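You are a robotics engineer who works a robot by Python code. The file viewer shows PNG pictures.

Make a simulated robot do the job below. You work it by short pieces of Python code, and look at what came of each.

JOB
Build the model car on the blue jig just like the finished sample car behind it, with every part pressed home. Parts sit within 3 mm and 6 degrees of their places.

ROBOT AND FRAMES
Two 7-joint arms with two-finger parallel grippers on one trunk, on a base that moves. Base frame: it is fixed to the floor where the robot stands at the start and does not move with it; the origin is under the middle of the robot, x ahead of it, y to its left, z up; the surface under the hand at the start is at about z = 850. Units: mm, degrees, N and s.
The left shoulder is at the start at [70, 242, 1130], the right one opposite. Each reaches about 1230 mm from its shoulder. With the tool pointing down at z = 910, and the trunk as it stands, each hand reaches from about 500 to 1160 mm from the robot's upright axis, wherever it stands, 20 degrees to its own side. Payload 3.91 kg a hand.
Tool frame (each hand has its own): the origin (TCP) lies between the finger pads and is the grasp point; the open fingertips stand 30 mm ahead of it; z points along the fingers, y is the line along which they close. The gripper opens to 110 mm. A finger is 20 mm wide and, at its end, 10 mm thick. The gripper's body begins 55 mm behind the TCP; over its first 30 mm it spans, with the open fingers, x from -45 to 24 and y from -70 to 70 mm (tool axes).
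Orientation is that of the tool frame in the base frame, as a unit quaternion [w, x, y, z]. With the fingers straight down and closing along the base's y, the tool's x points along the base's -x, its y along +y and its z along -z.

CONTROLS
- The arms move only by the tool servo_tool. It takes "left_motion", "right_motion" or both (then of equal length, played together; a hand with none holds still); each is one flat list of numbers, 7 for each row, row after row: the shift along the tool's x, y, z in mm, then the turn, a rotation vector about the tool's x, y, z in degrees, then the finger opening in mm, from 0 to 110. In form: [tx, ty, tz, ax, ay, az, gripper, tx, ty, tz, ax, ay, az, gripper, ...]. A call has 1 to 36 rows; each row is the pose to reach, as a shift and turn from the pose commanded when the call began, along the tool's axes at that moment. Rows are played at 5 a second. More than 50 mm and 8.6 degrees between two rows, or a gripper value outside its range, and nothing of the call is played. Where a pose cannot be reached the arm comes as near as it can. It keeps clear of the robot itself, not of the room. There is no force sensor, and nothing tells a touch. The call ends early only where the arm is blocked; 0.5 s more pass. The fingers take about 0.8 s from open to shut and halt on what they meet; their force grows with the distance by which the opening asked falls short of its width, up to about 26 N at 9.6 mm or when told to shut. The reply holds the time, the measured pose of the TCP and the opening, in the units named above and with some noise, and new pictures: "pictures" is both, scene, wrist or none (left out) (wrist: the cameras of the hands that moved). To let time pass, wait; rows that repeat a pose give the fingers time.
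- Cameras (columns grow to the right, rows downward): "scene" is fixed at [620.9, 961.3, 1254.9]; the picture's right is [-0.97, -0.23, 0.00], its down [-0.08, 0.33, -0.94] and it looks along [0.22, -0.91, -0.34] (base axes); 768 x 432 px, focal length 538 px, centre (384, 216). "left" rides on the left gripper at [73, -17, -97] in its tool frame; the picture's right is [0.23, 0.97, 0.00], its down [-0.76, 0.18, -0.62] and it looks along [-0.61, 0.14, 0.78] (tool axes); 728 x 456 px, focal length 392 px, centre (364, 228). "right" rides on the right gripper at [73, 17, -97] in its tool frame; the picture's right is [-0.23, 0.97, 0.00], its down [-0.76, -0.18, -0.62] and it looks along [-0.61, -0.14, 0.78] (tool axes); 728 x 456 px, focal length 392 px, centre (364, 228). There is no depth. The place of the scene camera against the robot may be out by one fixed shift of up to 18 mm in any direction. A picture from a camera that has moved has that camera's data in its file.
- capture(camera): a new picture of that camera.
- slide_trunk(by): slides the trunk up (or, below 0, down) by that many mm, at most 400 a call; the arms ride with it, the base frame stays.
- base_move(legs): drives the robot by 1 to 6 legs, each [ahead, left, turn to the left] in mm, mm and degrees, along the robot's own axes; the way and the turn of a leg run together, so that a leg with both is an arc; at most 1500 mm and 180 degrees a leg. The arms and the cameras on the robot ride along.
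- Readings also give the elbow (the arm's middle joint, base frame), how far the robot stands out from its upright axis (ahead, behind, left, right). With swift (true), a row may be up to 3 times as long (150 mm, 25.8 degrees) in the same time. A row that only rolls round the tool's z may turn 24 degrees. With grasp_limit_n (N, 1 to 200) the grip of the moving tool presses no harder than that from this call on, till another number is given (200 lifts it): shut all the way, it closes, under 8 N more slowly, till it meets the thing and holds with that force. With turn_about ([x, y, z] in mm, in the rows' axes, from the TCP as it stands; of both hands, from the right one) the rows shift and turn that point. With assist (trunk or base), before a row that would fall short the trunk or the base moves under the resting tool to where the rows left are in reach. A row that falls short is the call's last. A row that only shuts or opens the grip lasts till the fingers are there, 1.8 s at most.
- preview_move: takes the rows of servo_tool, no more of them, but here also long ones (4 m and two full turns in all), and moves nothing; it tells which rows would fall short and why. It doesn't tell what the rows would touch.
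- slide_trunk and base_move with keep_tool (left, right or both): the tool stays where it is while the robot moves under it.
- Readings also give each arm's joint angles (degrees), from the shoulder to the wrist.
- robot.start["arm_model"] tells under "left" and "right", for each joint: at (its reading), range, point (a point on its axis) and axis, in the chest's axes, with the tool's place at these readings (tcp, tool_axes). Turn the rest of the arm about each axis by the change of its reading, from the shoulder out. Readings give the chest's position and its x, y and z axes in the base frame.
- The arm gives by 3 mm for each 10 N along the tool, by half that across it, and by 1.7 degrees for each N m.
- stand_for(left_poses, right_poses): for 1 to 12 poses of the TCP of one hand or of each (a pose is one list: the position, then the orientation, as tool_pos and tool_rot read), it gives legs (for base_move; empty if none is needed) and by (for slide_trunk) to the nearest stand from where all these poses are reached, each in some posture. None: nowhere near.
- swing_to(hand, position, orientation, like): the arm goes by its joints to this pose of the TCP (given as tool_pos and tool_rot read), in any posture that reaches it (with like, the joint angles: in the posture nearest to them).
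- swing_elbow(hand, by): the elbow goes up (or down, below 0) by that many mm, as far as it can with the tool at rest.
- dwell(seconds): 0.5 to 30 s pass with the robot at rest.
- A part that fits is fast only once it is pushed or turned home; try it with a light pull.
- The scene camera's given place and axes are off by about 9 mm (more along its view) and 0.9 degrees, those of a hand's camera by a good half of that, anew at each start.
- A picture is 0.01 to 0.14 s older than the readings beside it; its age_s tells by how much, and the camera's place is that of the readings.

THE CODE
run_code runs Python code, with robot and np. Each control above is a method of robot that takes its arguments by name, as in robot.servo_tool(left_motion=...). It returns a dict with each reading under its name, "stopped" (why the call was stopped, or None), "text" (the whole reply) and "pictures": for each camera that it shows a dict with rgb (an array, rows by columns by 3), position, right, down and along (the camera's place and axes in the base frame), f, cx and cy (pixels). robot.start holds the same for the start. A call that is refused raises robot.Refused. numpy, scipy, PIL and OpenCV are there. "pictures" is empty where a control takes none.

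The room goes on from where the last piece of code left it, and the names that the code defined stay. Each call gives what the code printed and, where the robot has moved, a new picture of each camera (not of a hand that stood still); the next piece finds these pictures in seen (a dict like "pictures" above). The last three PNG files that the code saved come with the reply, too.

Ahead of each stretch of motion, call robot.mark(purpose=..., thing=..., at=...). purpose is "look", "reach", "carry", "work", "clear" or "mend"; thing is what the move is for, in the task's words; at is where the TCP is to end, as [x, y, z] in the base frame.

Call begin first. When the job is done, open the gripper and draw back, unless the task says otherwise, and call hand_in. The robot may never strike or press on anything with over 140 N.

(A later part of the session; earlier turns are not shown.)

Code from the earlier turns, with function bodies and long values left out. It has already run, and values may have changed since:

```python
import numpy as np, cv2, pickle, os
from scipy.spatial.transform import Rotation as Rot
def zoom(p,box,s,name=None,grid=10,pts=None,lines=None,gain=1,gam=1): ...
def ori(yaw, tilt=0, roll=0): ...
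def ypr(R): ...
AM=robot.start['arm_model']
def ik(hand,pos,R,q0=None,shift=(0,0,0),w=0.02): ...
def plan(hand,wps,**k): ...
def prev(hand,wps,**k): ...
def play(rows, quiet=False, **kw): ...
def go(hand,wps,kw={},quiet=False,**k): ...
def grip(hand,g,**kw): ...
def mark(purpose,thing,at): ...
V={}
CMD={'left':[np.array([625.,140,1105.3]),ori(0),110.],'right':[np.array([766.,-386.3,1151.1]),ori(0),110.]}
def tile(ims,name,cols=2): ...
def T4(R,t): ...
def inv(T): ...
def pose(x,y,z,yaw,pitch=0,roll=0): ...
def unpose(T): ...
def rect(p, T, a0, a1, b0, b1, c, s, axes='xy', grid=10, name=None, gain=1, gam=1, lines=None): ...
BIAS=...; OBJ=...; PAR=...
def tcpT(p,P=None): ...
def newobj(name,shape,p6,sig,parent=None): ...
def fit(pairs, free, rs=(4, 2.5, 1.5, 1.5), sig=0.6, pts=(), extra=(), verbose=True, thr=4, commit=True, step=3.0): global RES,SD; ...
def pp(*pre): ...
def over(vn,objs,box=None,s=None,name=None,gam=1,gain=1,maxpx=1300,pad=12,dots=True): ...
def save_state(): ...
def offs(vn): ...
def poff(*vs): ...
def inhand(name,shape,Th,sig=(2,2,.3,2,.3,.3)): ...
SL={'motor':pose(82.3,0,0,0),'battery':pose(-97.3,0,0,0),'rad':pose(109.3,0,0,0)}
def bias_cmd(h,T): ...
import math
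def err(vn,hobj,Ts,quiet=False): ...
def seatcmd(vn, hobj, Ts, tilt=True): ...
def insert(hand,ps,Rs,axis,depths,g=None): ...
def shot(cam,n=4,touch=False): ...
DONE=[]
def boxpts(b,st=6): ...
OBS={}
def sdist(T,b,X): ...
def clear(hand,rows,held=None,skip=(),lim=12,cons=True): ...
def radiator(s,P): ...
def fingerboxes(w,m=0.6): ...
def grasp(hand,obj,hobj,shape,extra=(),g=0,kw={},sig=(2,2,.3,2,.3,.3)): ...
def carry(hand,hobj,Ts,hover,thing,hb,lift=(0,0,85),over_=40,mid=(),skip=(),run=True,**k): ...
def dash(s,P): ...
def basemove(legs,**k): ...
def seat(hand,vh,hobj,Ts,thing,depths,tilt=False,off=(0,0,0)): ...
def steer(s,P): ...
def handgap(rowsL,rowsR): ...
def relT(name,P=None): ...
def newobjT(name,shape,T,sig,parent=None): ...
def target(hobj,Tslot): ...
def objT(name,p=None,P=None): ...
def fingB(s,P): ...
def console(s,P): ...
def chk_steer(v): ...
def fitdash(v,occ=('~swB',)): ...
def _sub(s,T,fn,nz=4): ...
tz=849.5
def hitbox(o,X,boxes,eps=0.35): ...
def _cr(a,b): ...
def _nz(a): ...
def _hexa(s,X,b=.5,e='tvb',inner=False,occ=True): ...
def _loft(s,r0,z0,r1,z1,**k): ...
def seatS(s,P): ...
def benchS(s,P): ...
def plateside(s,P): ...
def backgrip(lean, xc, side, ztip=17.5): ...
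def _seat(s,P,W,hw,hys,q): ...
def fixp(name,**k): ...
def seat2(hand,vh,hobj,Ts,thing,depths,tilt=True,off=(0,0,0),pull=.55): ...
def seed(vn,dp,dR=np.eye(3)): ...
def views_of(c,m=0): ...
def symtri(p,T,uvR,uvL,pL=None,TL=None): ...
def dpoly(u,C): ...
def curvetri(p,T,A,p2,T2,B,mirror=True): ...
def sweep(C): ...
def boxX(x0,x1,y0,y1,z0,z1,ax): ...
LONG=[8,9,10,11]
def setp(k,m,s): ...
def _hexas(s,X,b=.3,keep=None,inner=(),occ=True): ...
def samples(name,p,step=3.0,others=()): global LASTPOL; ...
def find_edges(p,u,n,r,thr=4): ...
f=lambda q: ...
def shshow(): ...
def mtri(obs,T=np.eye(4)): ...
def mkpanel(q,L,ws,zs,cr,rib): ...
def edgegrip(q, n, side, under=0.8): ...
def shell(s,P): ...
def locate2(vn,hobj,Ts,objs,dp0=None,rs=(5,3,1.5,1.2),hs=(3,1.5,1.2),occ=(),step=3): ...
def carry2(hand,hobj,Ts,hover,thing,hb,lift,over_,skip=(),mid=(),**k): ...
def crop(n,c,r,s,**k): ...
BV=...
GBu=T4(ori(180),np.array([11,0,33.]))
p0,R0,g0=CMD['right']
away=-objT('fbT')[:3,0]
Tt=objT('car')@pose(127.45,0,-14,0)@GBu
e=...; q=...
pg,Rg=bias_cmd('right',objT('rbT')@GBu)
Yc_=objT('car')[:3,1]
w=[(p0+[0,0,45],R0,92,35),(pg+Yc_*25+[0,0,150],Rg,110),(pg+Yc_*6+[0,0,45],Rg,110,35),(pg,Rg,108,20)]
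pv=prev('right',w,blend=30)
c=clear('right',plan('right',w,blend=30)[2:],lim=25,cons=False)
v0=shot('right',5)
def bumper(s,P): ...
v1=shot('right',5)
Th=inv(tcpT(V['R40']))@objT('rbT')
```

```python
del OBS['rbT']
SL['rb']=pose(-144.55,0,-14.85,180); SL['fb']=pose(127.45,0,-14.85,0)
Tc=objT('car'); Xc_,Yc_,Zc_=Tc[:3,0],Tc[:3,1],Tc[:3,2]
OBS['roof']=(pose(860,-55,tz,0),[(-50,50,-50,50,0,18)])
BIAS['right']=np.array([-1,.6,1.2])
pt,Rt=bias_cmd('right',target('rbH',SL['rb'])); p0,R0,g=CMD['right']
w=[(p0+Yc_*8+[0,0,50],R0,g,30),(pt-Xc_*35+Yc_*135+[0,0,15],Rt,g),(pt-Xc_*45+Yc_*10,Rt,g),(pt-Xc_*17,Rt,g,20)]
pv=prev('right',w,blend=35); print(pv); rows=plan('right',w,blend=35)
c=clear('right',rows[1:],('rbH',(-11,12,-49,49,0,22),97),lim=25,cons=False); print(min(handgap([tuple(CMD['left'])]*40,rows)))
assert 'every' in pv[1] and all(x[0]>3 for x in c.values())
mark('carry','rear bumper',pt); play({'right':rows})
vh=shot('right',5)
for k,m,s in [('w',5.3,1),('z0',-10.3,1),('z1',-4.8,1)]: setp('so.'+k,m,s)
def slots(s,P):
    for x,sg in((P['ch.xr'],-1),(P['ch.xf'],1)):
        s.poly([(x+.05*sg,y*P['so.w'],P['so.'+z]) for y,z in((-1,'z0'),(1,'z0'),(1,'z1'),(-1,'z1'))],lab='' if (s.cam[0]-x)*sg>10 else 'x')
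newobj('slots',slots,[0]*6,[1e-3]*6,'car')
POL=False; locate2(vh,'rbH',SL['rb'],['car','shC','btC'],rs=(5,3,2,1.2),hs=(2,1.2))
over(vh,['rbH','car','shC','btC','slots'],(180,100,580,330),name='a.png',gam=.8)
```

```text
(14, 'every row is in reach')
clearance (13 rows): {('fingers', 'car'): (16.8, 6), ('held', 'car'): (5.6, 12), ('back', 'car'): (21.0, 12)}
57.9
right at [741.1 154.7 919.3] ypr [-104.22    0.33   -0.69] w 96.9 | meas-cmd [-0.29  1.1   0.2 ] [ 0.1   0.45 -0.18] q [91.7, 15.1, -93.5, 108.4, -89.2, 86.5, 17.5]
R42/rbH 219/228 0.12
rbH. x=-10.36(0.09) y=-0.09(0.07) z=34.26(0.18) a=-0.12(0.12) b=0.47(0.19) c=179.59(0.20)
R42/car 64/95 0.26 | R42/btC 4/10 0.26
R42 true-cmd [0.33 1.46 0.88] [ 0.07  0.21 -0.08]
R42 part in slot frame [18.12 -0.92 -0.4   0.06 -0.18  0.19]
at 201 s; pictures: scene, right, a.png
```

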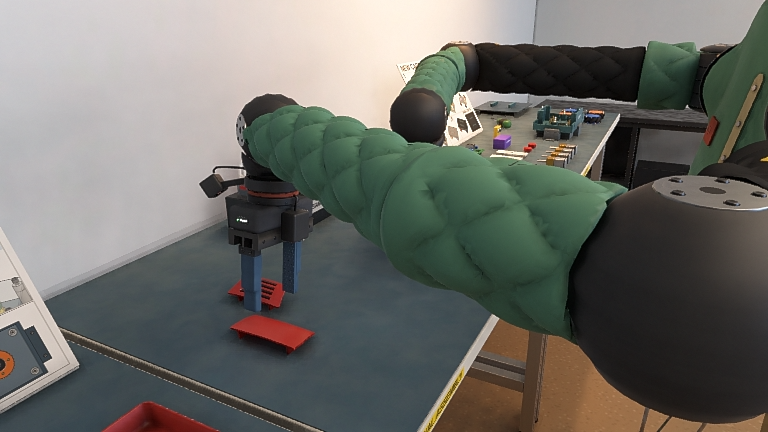

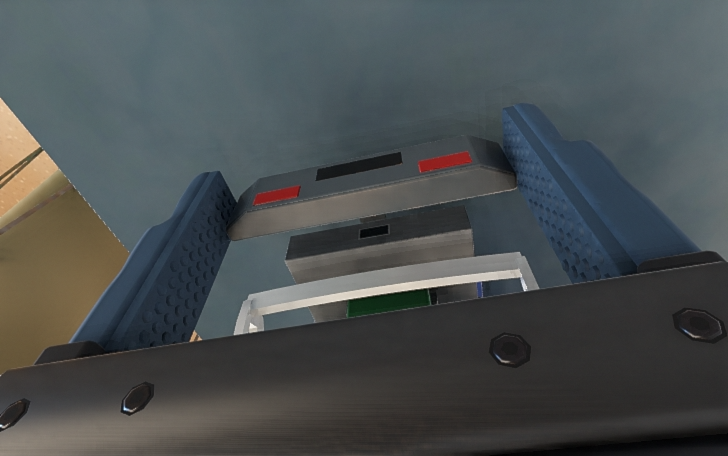

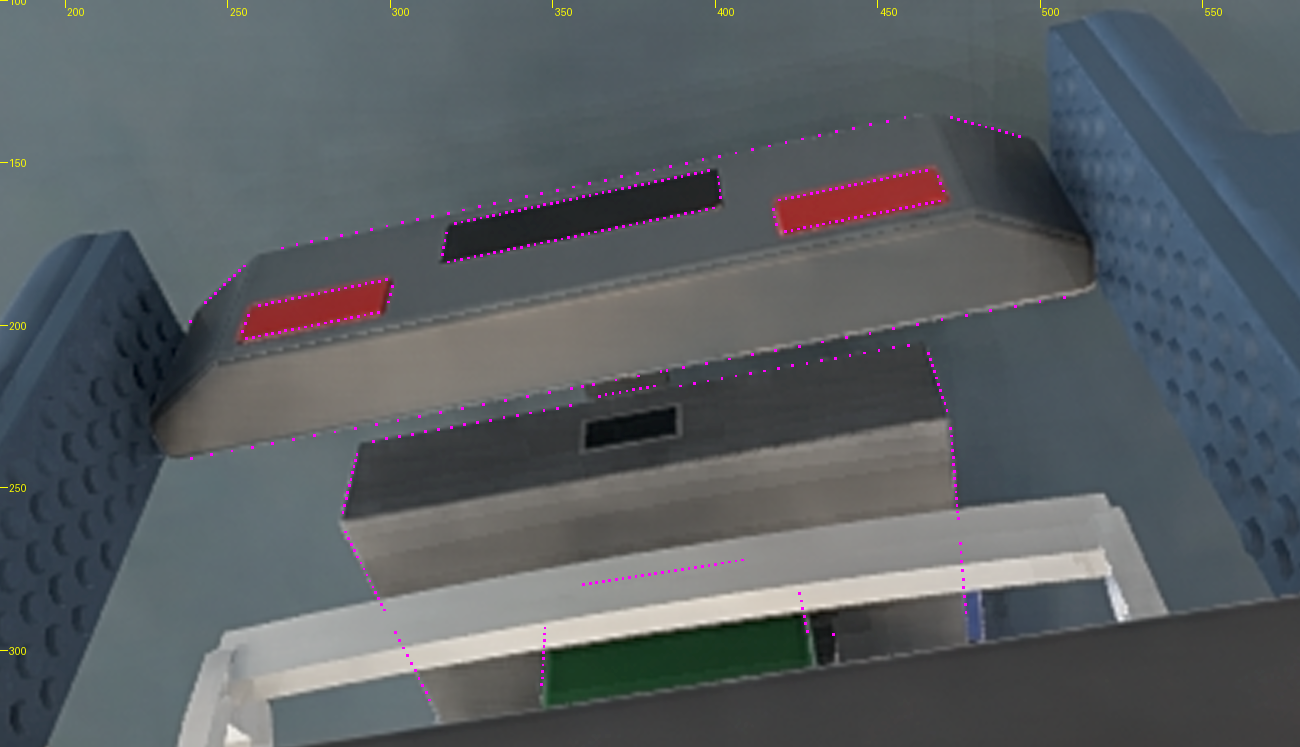

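```python
def slots(s,P):
    for x,sg in((P['ch.xr'],-1),(P['ch.xf'],1)):
        l='' if (s.cam[0]-x)*sg>10 else 'x'
        s.poly([(x,y*P['so.w'],P['so.'+z]) for y,z in((-1,'z0'),(1,'z0'),(1,'z1'),(-1,'z1'))],lab=l)
        s.line((x-.15*sg,-34,-.15),(x-.15*sg,34,-.15),l)
OBJ['slots']['shape']=slots; OBJ['car']['fat']=0
V[vh]['mask']=[[(225,330),(248,292),(519,249),(545,290)]]
fit({vh:['car','slots','~rbH']},['v_'+vh+'.','so.'],rs=(2,1.5,1.2)); pp('so.'); poff(vh); err(vh,'rbH',SL['rb'])
tile([rect(V[vh],objT('car'),-15,15,-18,3,-144.6,22,axes='yz',grid=2,gam=.6),over(vh,['rbH','car','slots'],(345,205,405,250),s=11,gam=.6)],'a.png')
```

```text
R42/car 55/60 0.28 | R42/slots 58/58 0.12
so. w=5.45(0.22) z0=-10.30(0.15) z1=-5.46(0.14)
R42 true-cmd [0.35 1.37 1.04] [ 0.1   0.12 -0.16]
R42 part in slot frame [18.07 -1.   -0.24 -0.03 -0.23  0.11]
at 201 s; pictures: a.png
```

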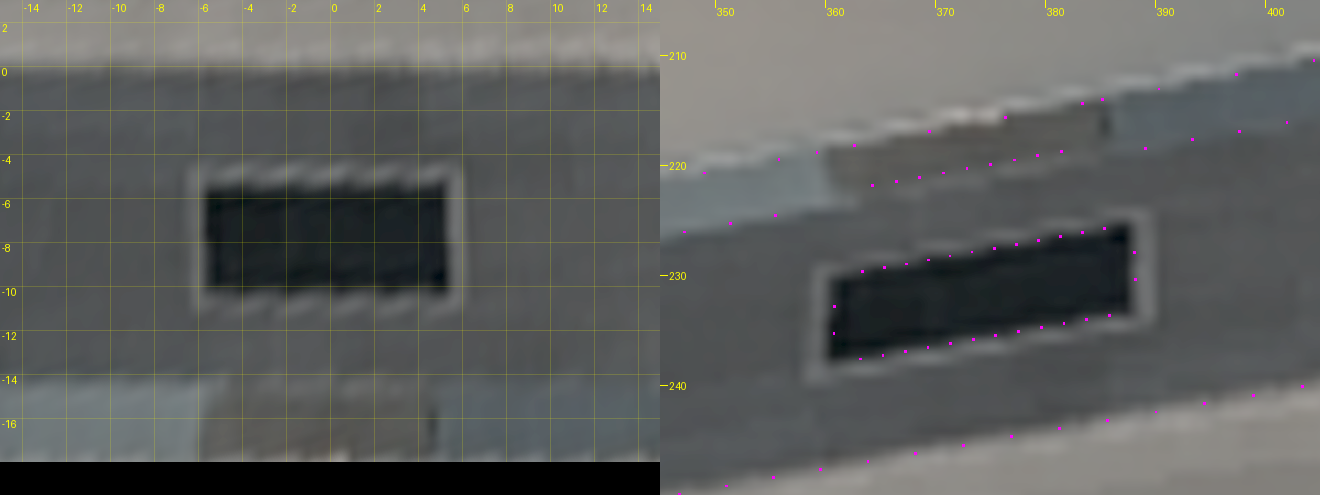

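```python
ps,Rs=seatcmd(vh,'rbH',SL['rb'],tilt=False)
mark('work','rear bumper',ps); insert('right',ps,Rs,Xc_,[15.5,13,10.5,7.5,4,.5,-2.8,-2.8])
vs=shot('right',5,touch=True); dp,dR=offs(vh)
seed(vs,dp-Xc_*2.4,dR)
tile([zoom(V[vs],(200,100,560,330),3.6,gam=.8)],'a.png',cols=1)
fit({vs:['rbH']},['rbH.'],rs=(3,1.5,1.2)); pp('rbH.')
over(vs,['rbH','car','slots'],(200,100,560,330),name='b.png',gam=.8)
```

```text
right at [736.4 137.7 921.9] ypr [-1.0422e+02 -8.0000e-02 -6.6000e-01] w 96.9 | meas-cmd [1.05 4.1  2.55] [ 0.49  0.32 -0.21] q [91.7, 17.3, -93.4, 110.9, -89.6, 86.2, 17.7]
R43/rbH 217/228 0.12
rbH. x=-10.32(0.10) y=-0.05(0.08) z=34.27(0.19) a=-0.14(0.12) b=0.59(0.19) c=179.49(0.20)
at 202 s; pictures: scene, right, a.png, b.png
```

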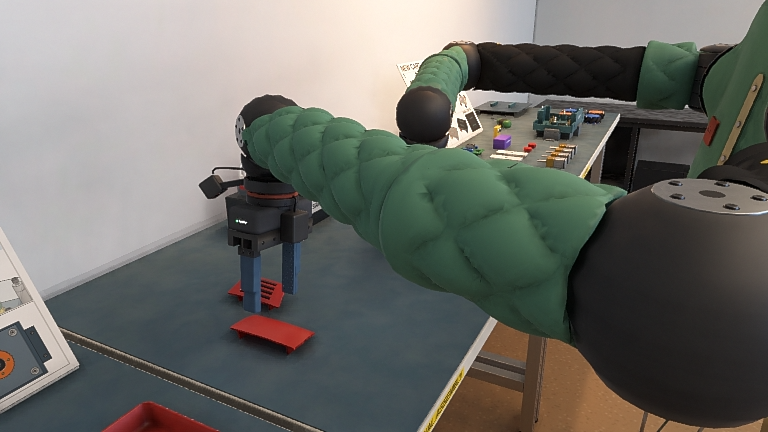

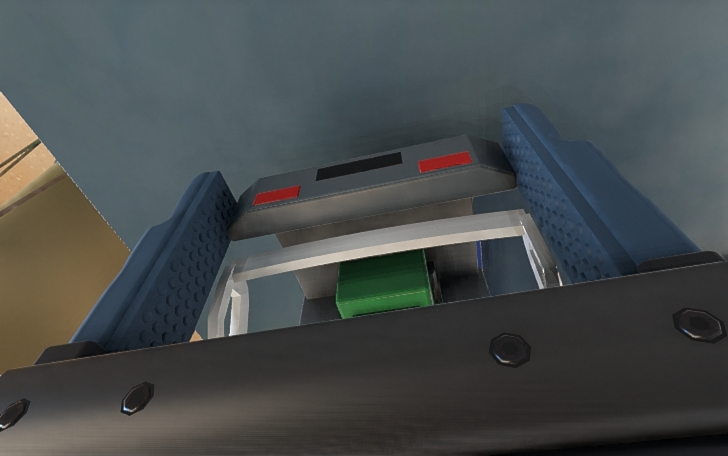

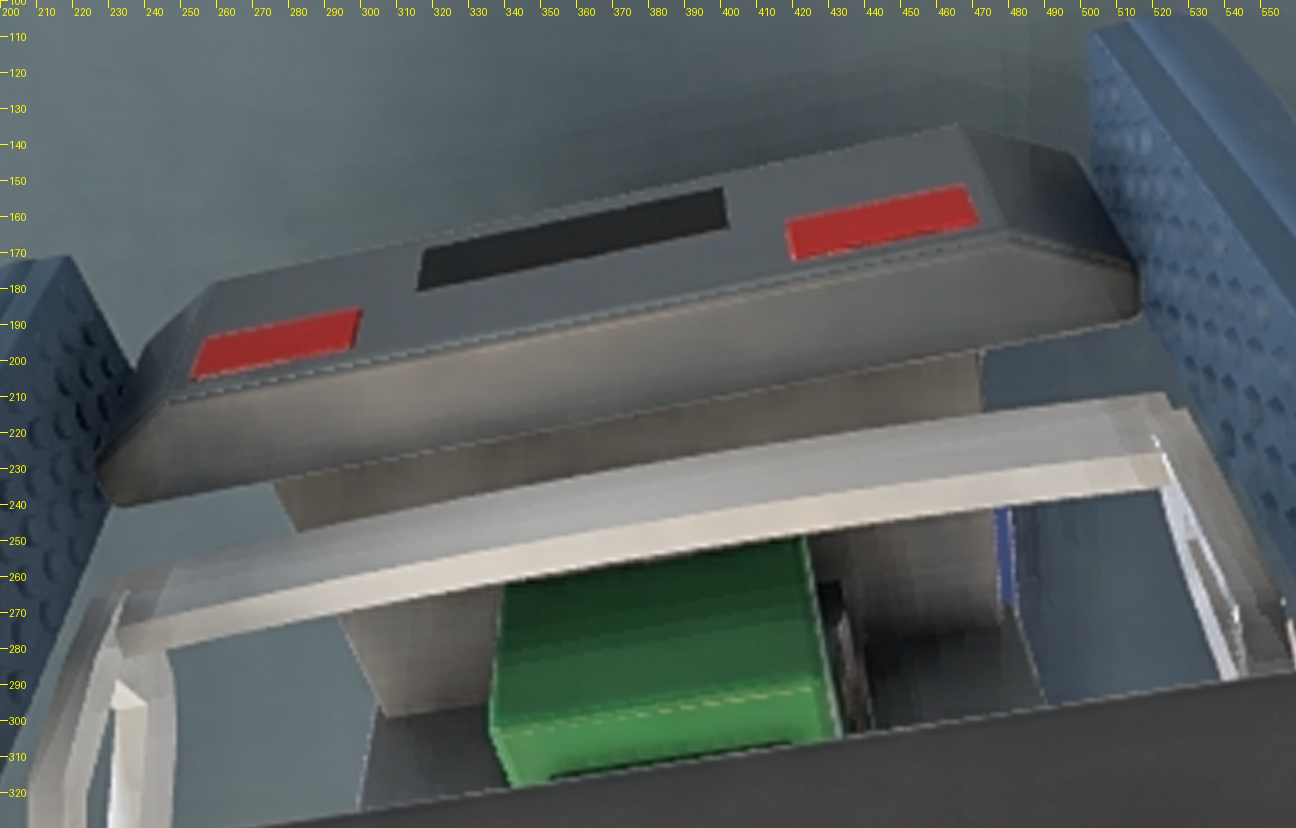

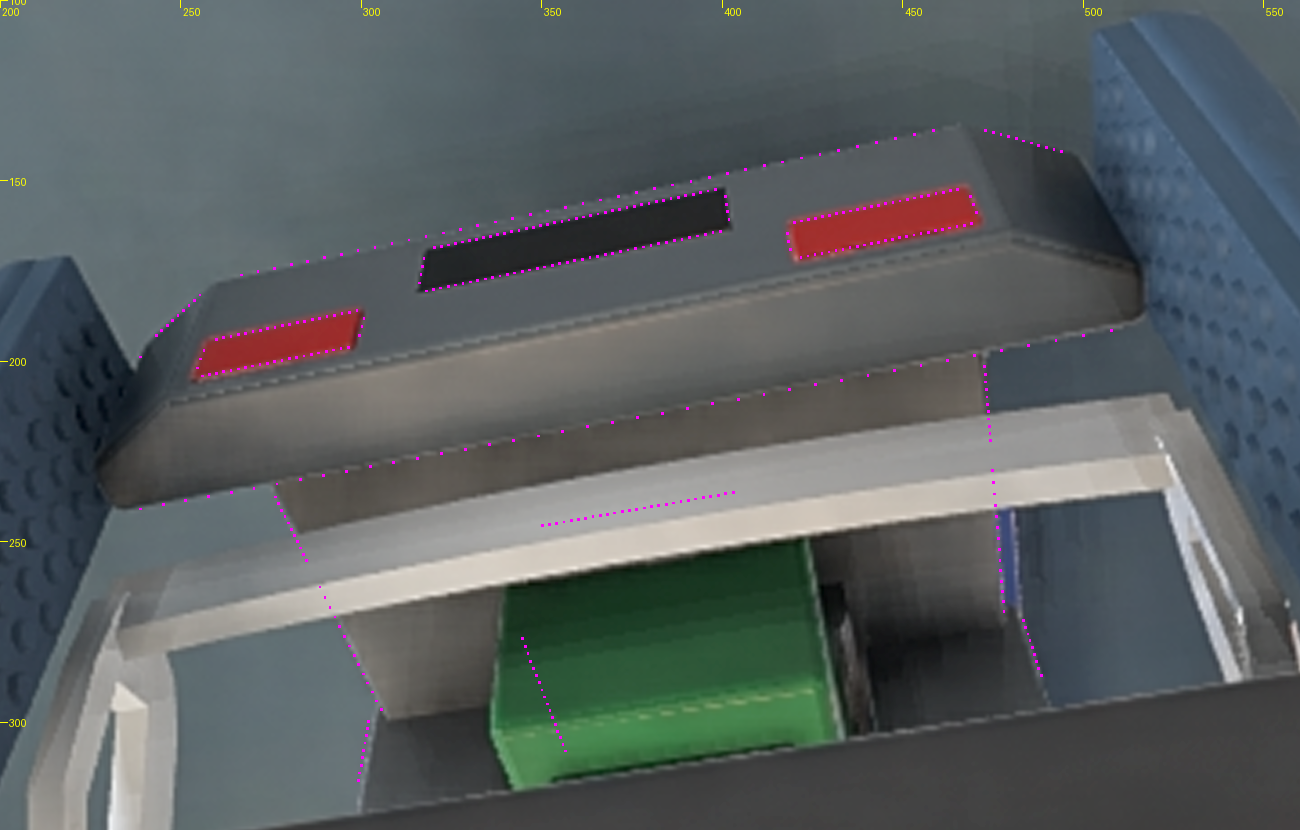

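```python
for k,m,s in [('x0',-137.5,3),('x1',-133,3),('z0',11,3),('z1',20,3),('bx',-3,2),('dx',0,1)]: setp('tb.'+k,m,s)
def tail(s,P):
    q=lambda k:P['tb.'+k]; C=[]
    for u in np.linspace(-.95,.95,7):
        d=q('bx')*(1-u*u); y=46*u
        C.append([(q('x0')+d,y,q('z0')),(q('x1')+d,y,q('z0')),(q('x1')+d+q('dx'),y,q('z1')),(q('x0')+d+q('dx'),y,q('z1'))])
    s.hexas(sweep(C),keep=LONG,inner=[9,10],occ=P is PAR)
for o,pa in(('tbT','shT'),('tbC','shC'),('tbH','shH')): newobj(o,tail,[0]*6,[1e-3]*6,pa); OBJ[o]['fat']=0; OBJ[o]['pol']=(1,1,1)
X1,e=mtri([('R42',(519,252)),]*1+[('R42',(519,252))]) if False else (None,None)
print(symtri(V['R42'],objT('shC'),(248,294.5),(519,252)),symtri(V['R42'],objT('shC'),(252,309),(519.5,268.5)),symtri(V['R42'],objT('shC'),(254,315.5),(520,277)))
tile([over('R42',['tbC'],(230,230,550,330),s=4),over('R32',['tbT'],(520,0,600,120),s=4),over('R33',['tbT'],(570,0,660,200),s=3)],'a.png',cols=1)
```

```text
(array([-140.9,   48.6,   13.2]), np.float64(0.5)) (array([-137.2,   47.6,   17.1]), np.float64(0.3)) (array([-135.1,   47.3,   18.7]), np.float64(0.8))
at 202 s; pictures: a.png
```

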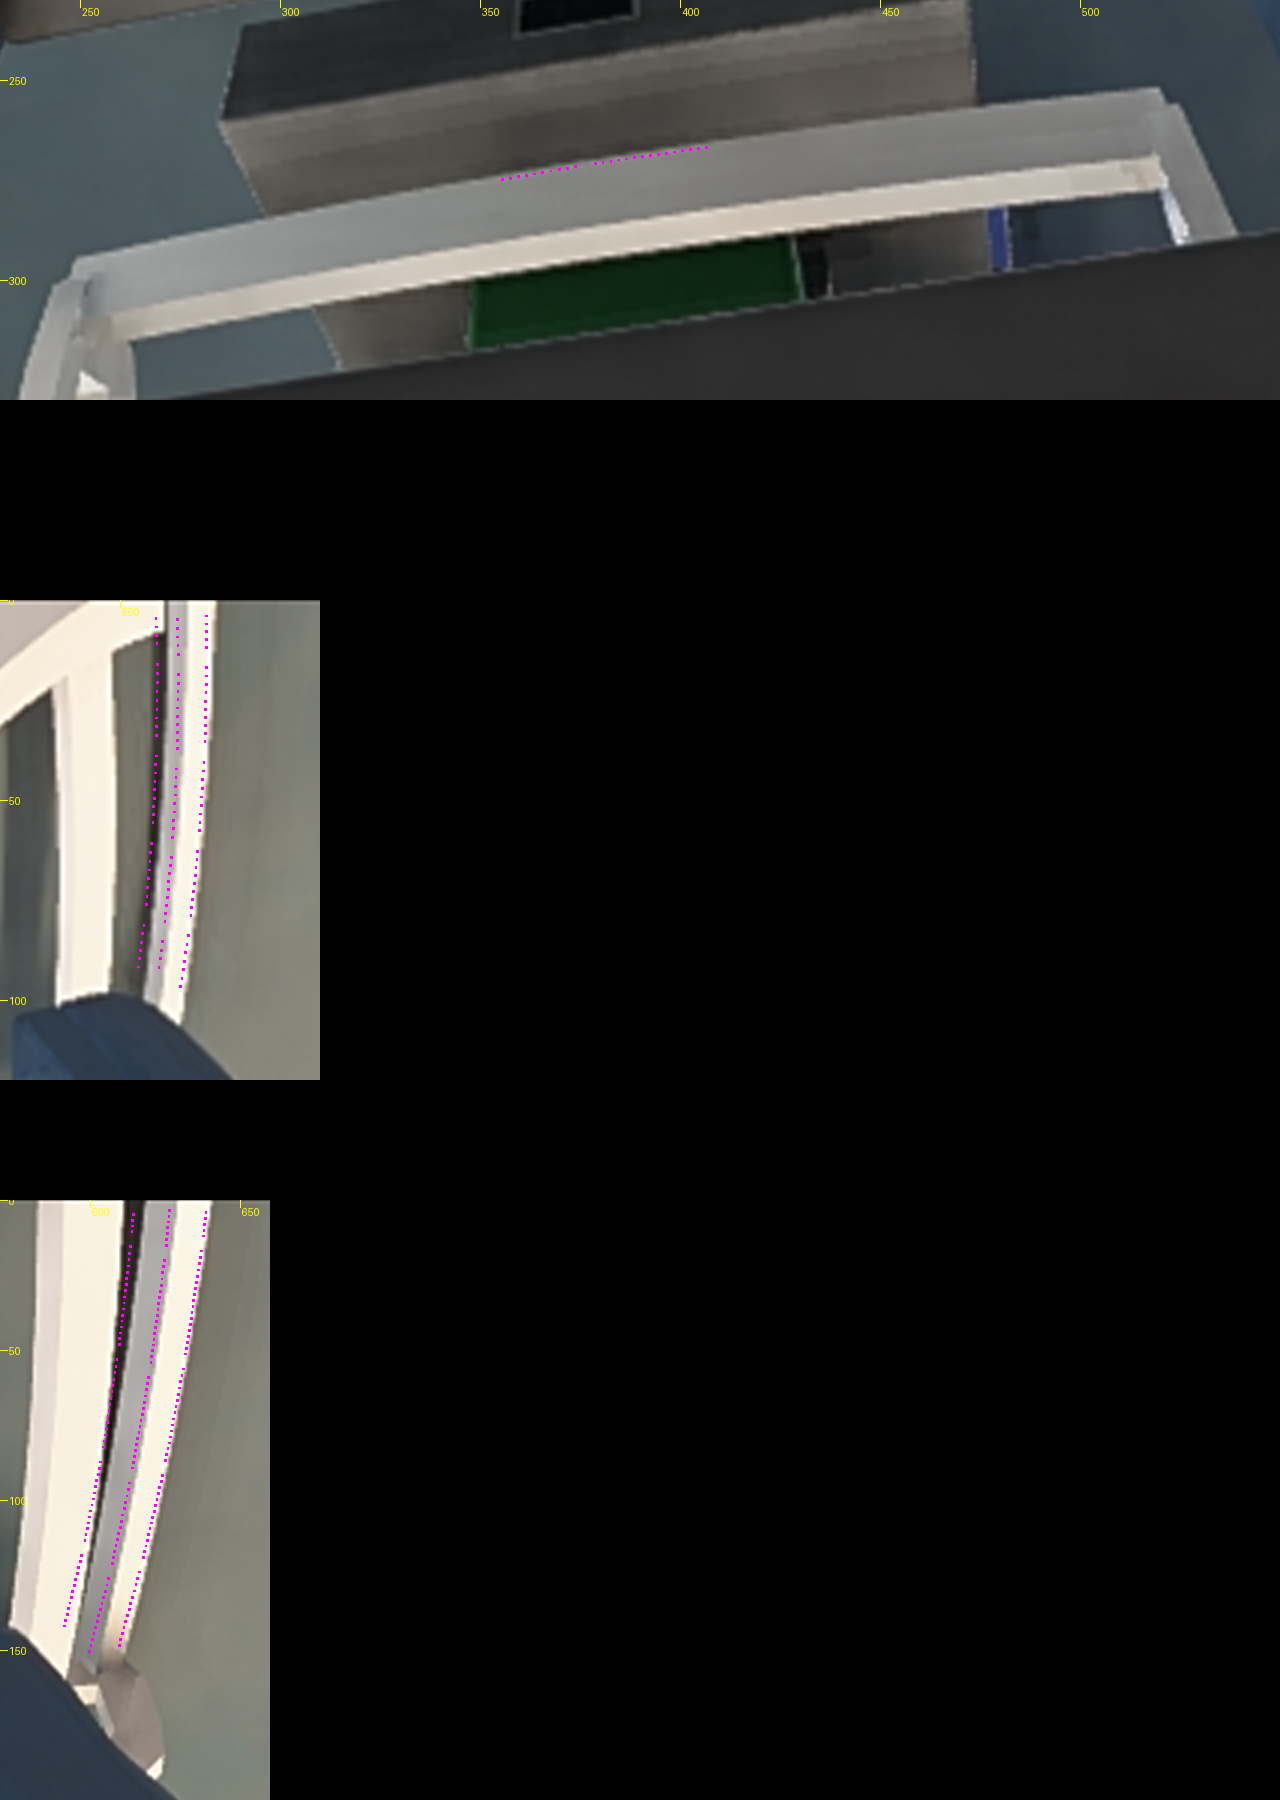

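```python
V['R42']['mask']=[]; POL=True
for k,m in [('x0',-140.3),('x1',-136.5),('z0',11.5),('z1',19),('bx',-2.3)]: setp('tb.'+k,m,2)
fit({'R42':['tbC'],'R32':['tbT','~shT'],'R33':['tbT','~shT'],'R0':['tbT','~shT'],'R35':['tbH','~shH']},['tb.'],rs=(4,3,2,1.2)); pp('tb.')
fit({vs:['tbC','car','btC','~rbH']},['v_'+vs+'.'],rs=(6,4,2,1.2)); poff(vs); err(vs,'rbH',SL['rb'])
tile([over('R42',['tbC'],(230,230,550,330),s=4),over(vs,['tbC','car','btC','~rbH'],(220,190,550,330),s=4)],'a.png',cols=1)
```

```text
R42/tbC 222/222 0.15 | R32/tbT 73/73 0.19 | R33/tbT 126/126 0.10 | R0/tbT 52/52 0.13 | R35/tbH 125/125 0.11
tb. x0=-139.53(0.05) x1=-135.29(0.05) z0=11.24(0.04) z1=19.34(0.02) bx=-1.71(0.06) dx=0.05(0.03)
R43/tbC 236/242 0.09 | R43/car 37/40 0.26 | R43/btC 27/31 0.44
R43 true-cmd [1.06 4.61 1.83] [ 0.62  0.33 -0.35]
R43 part in slot frame [ 0.82  0.28  0.7  -0.17 -0.81  0.34]
at 202 s; pictures: a.png
```

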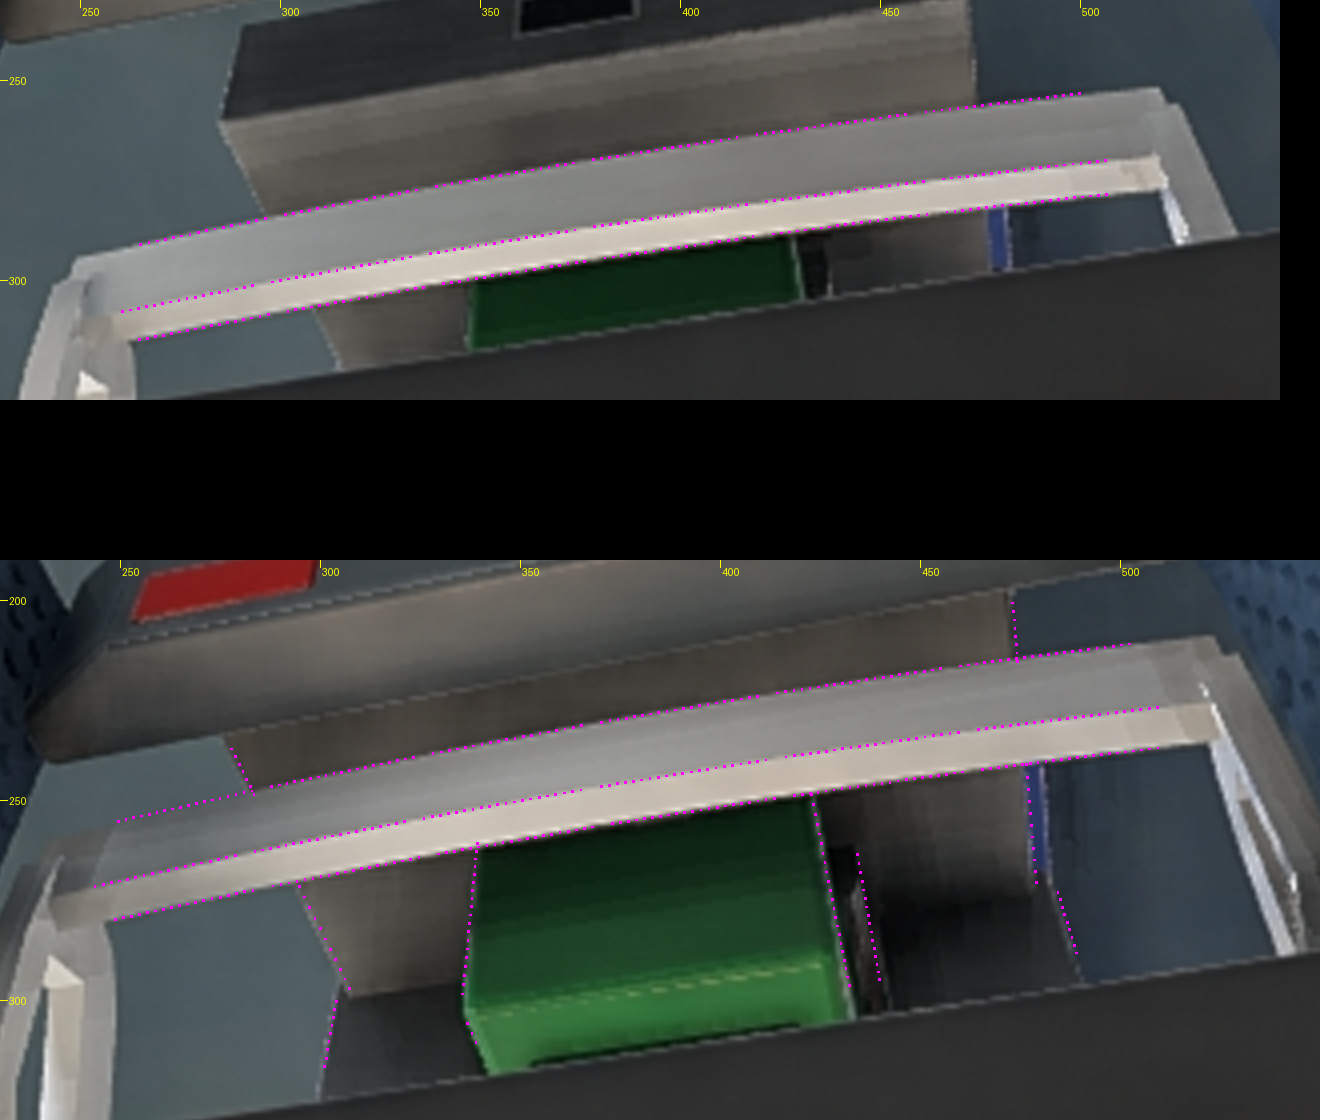

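```python
dp,dR=offs(vs); give=-(dp-offs(vh)[0])@Xc_; p0,R0_,g=CMD['right']; print(give)
play({'right':[(p0-Xc_*d,R0_,g) for d in (give*.5,give*.85,give+.1)]})
v2=shot('right',5,touch=True); seed(v2,dp+Xc_*give,offs(vh)[1])
fit({v2:['rbH']},['rbH.'],rs=(2,1.2)); pp('rbH.')
fit({v2:['tbC','car','btC','~rbH']},['v_'+v2+'.'],rs=(6,4,2,1.2)); poff(v2); err(v2,'rbH',SL['rb'])
tile([zoom(V[n],(220,170,550,300),4,gam=.8) for n in(vs,v2)],'a.png',cols=1)
```

```text
3.308061038121843
right at [736.5 137.7 921.9] ypr [-1.0422e+02 -6.0000e-02 -8.2000e-01] w 96.9 | meas-cmd [0.33 0.79 2.55] [ 0.51  0.48 -0.21] q [91.6, 17.1, -93.4, 110.7, -89.5, 86.3, 17.7]
R44/rbH 214/228 0.12
rbH. x=-10.33(0.10) y=-0.07(0.08) z=34.27(0.19) a=-0.15(0.12) b=0.59(0.19) c=179.50(0.20)
R44/tbC 233/241 0.10 | R44/car 50/51 0.24 | R44/btC 28/31 0.50
R44 true-cmd [0.29 1.39 1.9 ] [ 0.57  0.39 -0.34]
R44 part in slot frame [ 0.88  0.29  0.77 -0.16 -0.75  0.39]
at 203 s; pictures: scene, a.png
```

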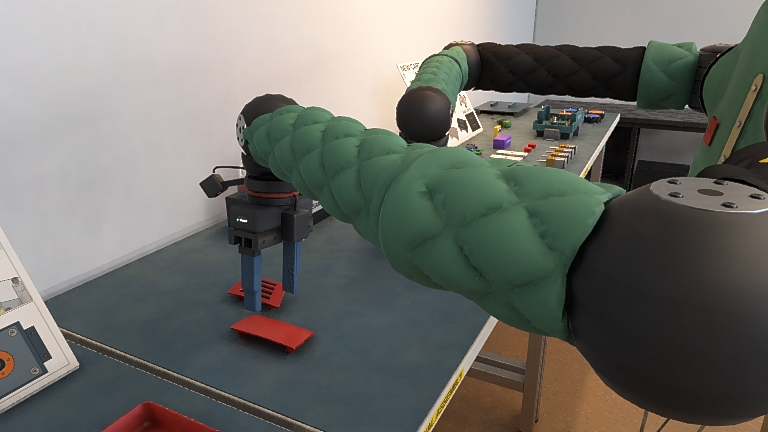

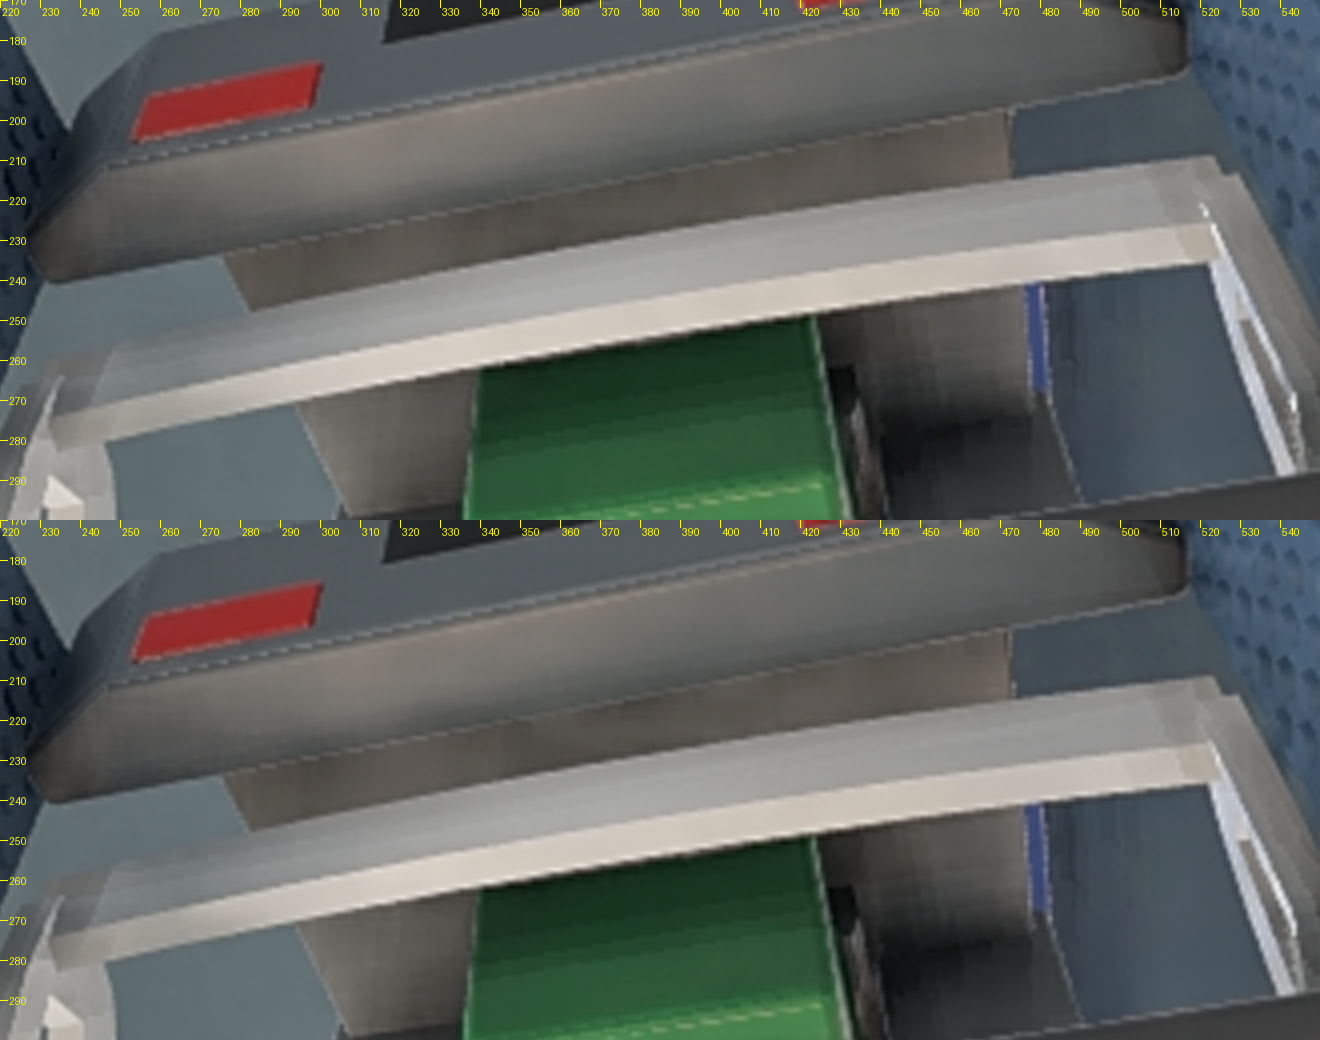

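```python
Tt=target('rbH',SL['rb']@pose(0,.15,.45,0,.7,0)); dp,dR=offs(vh); ps,Rs=Tt[:3,3]-dp,dR.T@Tt[:3,:3]; print(ps-CMD['right'][0],ypr(Rs),ypr(CMD['right'][1]))
mark('work','rear bumper',ps); insert('right',ps,Rs,Xc_,[-.5,-2.5,-4.3,-4.3])
v3=shot('right',5,touch=True); seed(v3,dp-Xc_*4.3,Rot.from_rotvec([1.1,0,0],degrees=True).as_matrix())
fit({v3:['rbH']},['rbH.'],rs=(2,1.2)); pp('rbH.')
fit({v3:['tbC','car','btC','~rbH']},['v_'+v3+'.'],rs=(6,4,2,1.2)); poff(v3); err(v3,'rbH',SL['rb'])
tile([zoom(V[n],(220,170,550,300),4,gam=.8) for n in(v2,v3)],'a.png',cols=1)
```

```text
[-0.1770658   0.02949978  0.26315618] [-104.05091021    1.36418918   -0.21890408] [-104.01561411    0.31562829   -0.23856615]
right at [736.4 138.  921.8] ypr [-104.13    0.65   -0.65] w 96.9 | meas-cmd [1.45 5.24 2.19] [ 0.8   0.25 -0.08] q [91.8, 17.0, -93.5, 110.6, -89.3, 86.8, 17.6]
R45/rbH 217/227 0.13
rbH. x=-10.11(0.10) y=-0.05(0.08) z=34.24(0.19) a=-0.03(0.13) b=1.21(0.19) c=179.52(0.21)
R45/tbC 234/241 0.10 | R45/car 36/39 0.24 | R45/btC 27/30 0.43
R45 true-cmd [1.52 5.76 1.51] [ 0.83  0.27 -0.24]
R45 part in slot frame [ 0.86  0.27  0.82 -0.2  -0.6   0.34]
at 204 s; pictures: scene, a.png
```

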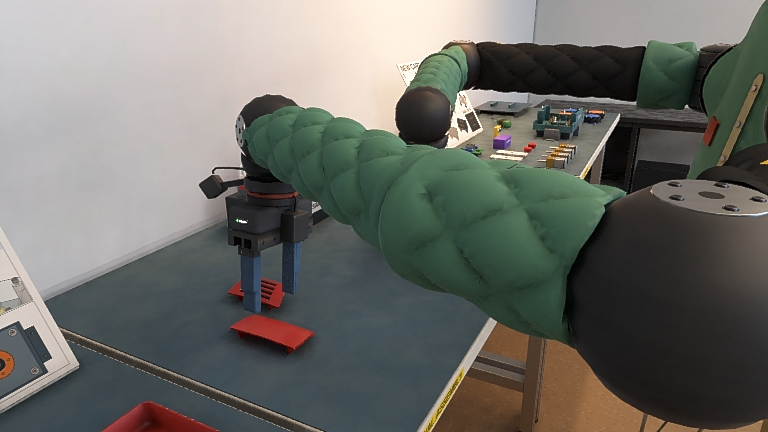

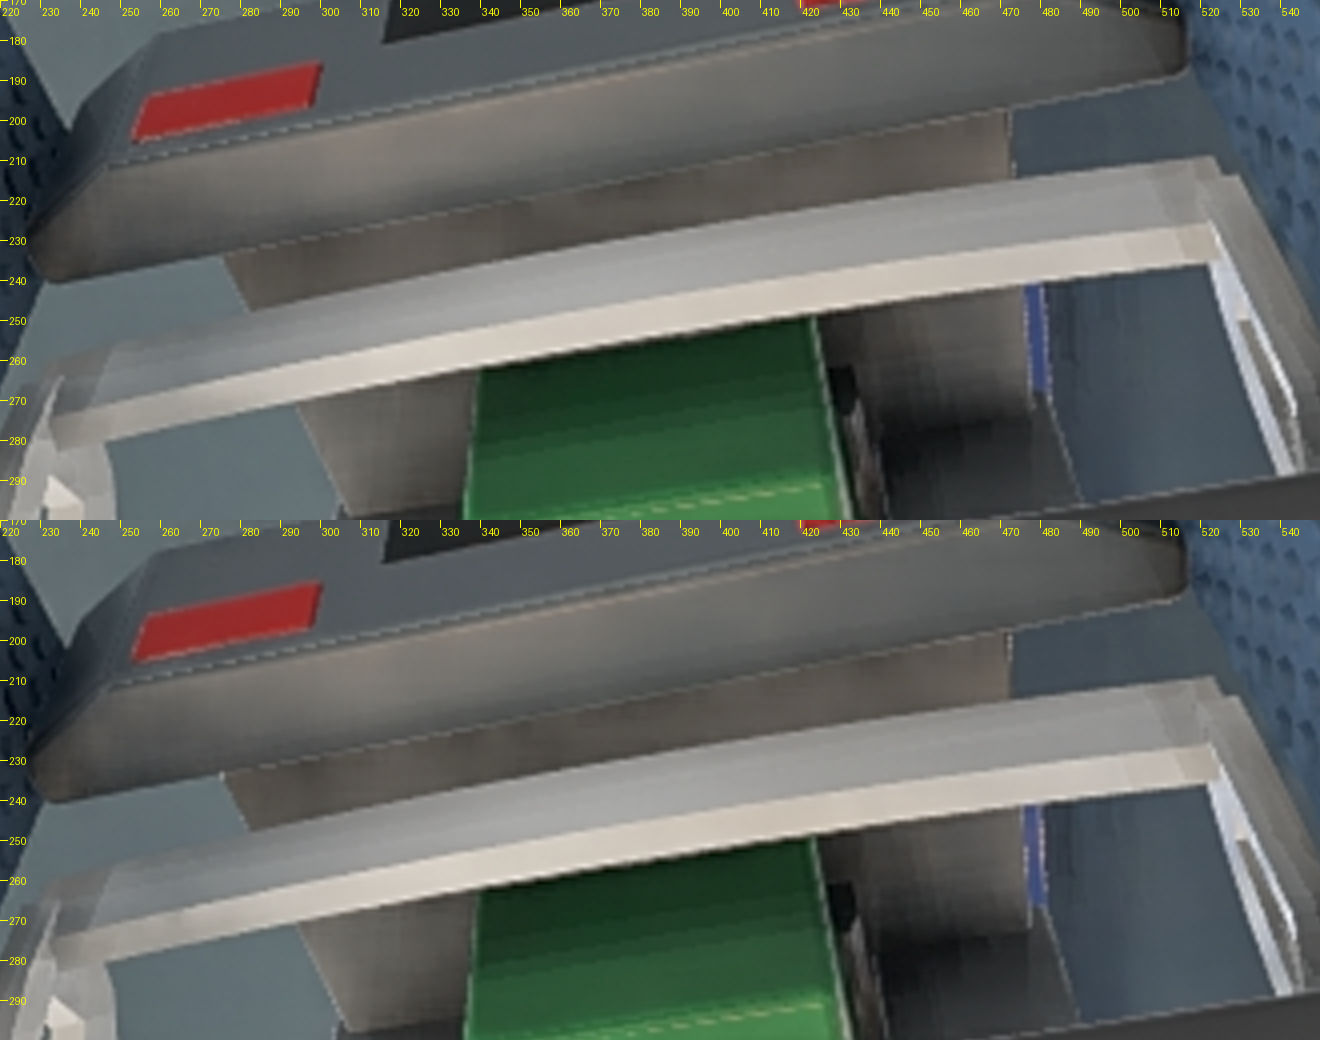

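```python
newobj('rbC',bumper,[-144.7,0,-14.6,180,0,0],[.5,.3,.5,.3,.3,.3],'car'); DONE.append('rbC'); OBS['car'][1].append((-157,-144,-49,49,-15,8)); save_state()
zoom(V['R32'],(195,215,355,340),8.5,'a.png',gam=.7)
tile([zoom(V['R2'],(130,55,250,165),6,gam=.6),zoom(V['R2'],(470,20,590,110),6,gam=.6),zoom(V['R1'],(360,30,445,115),8,gam=.6),zoom(V['R13'],(310,285,480,325),4.2,gam=.6)],'b.png')
```

```text
at 204 s; pictures: a.png, b.png
```

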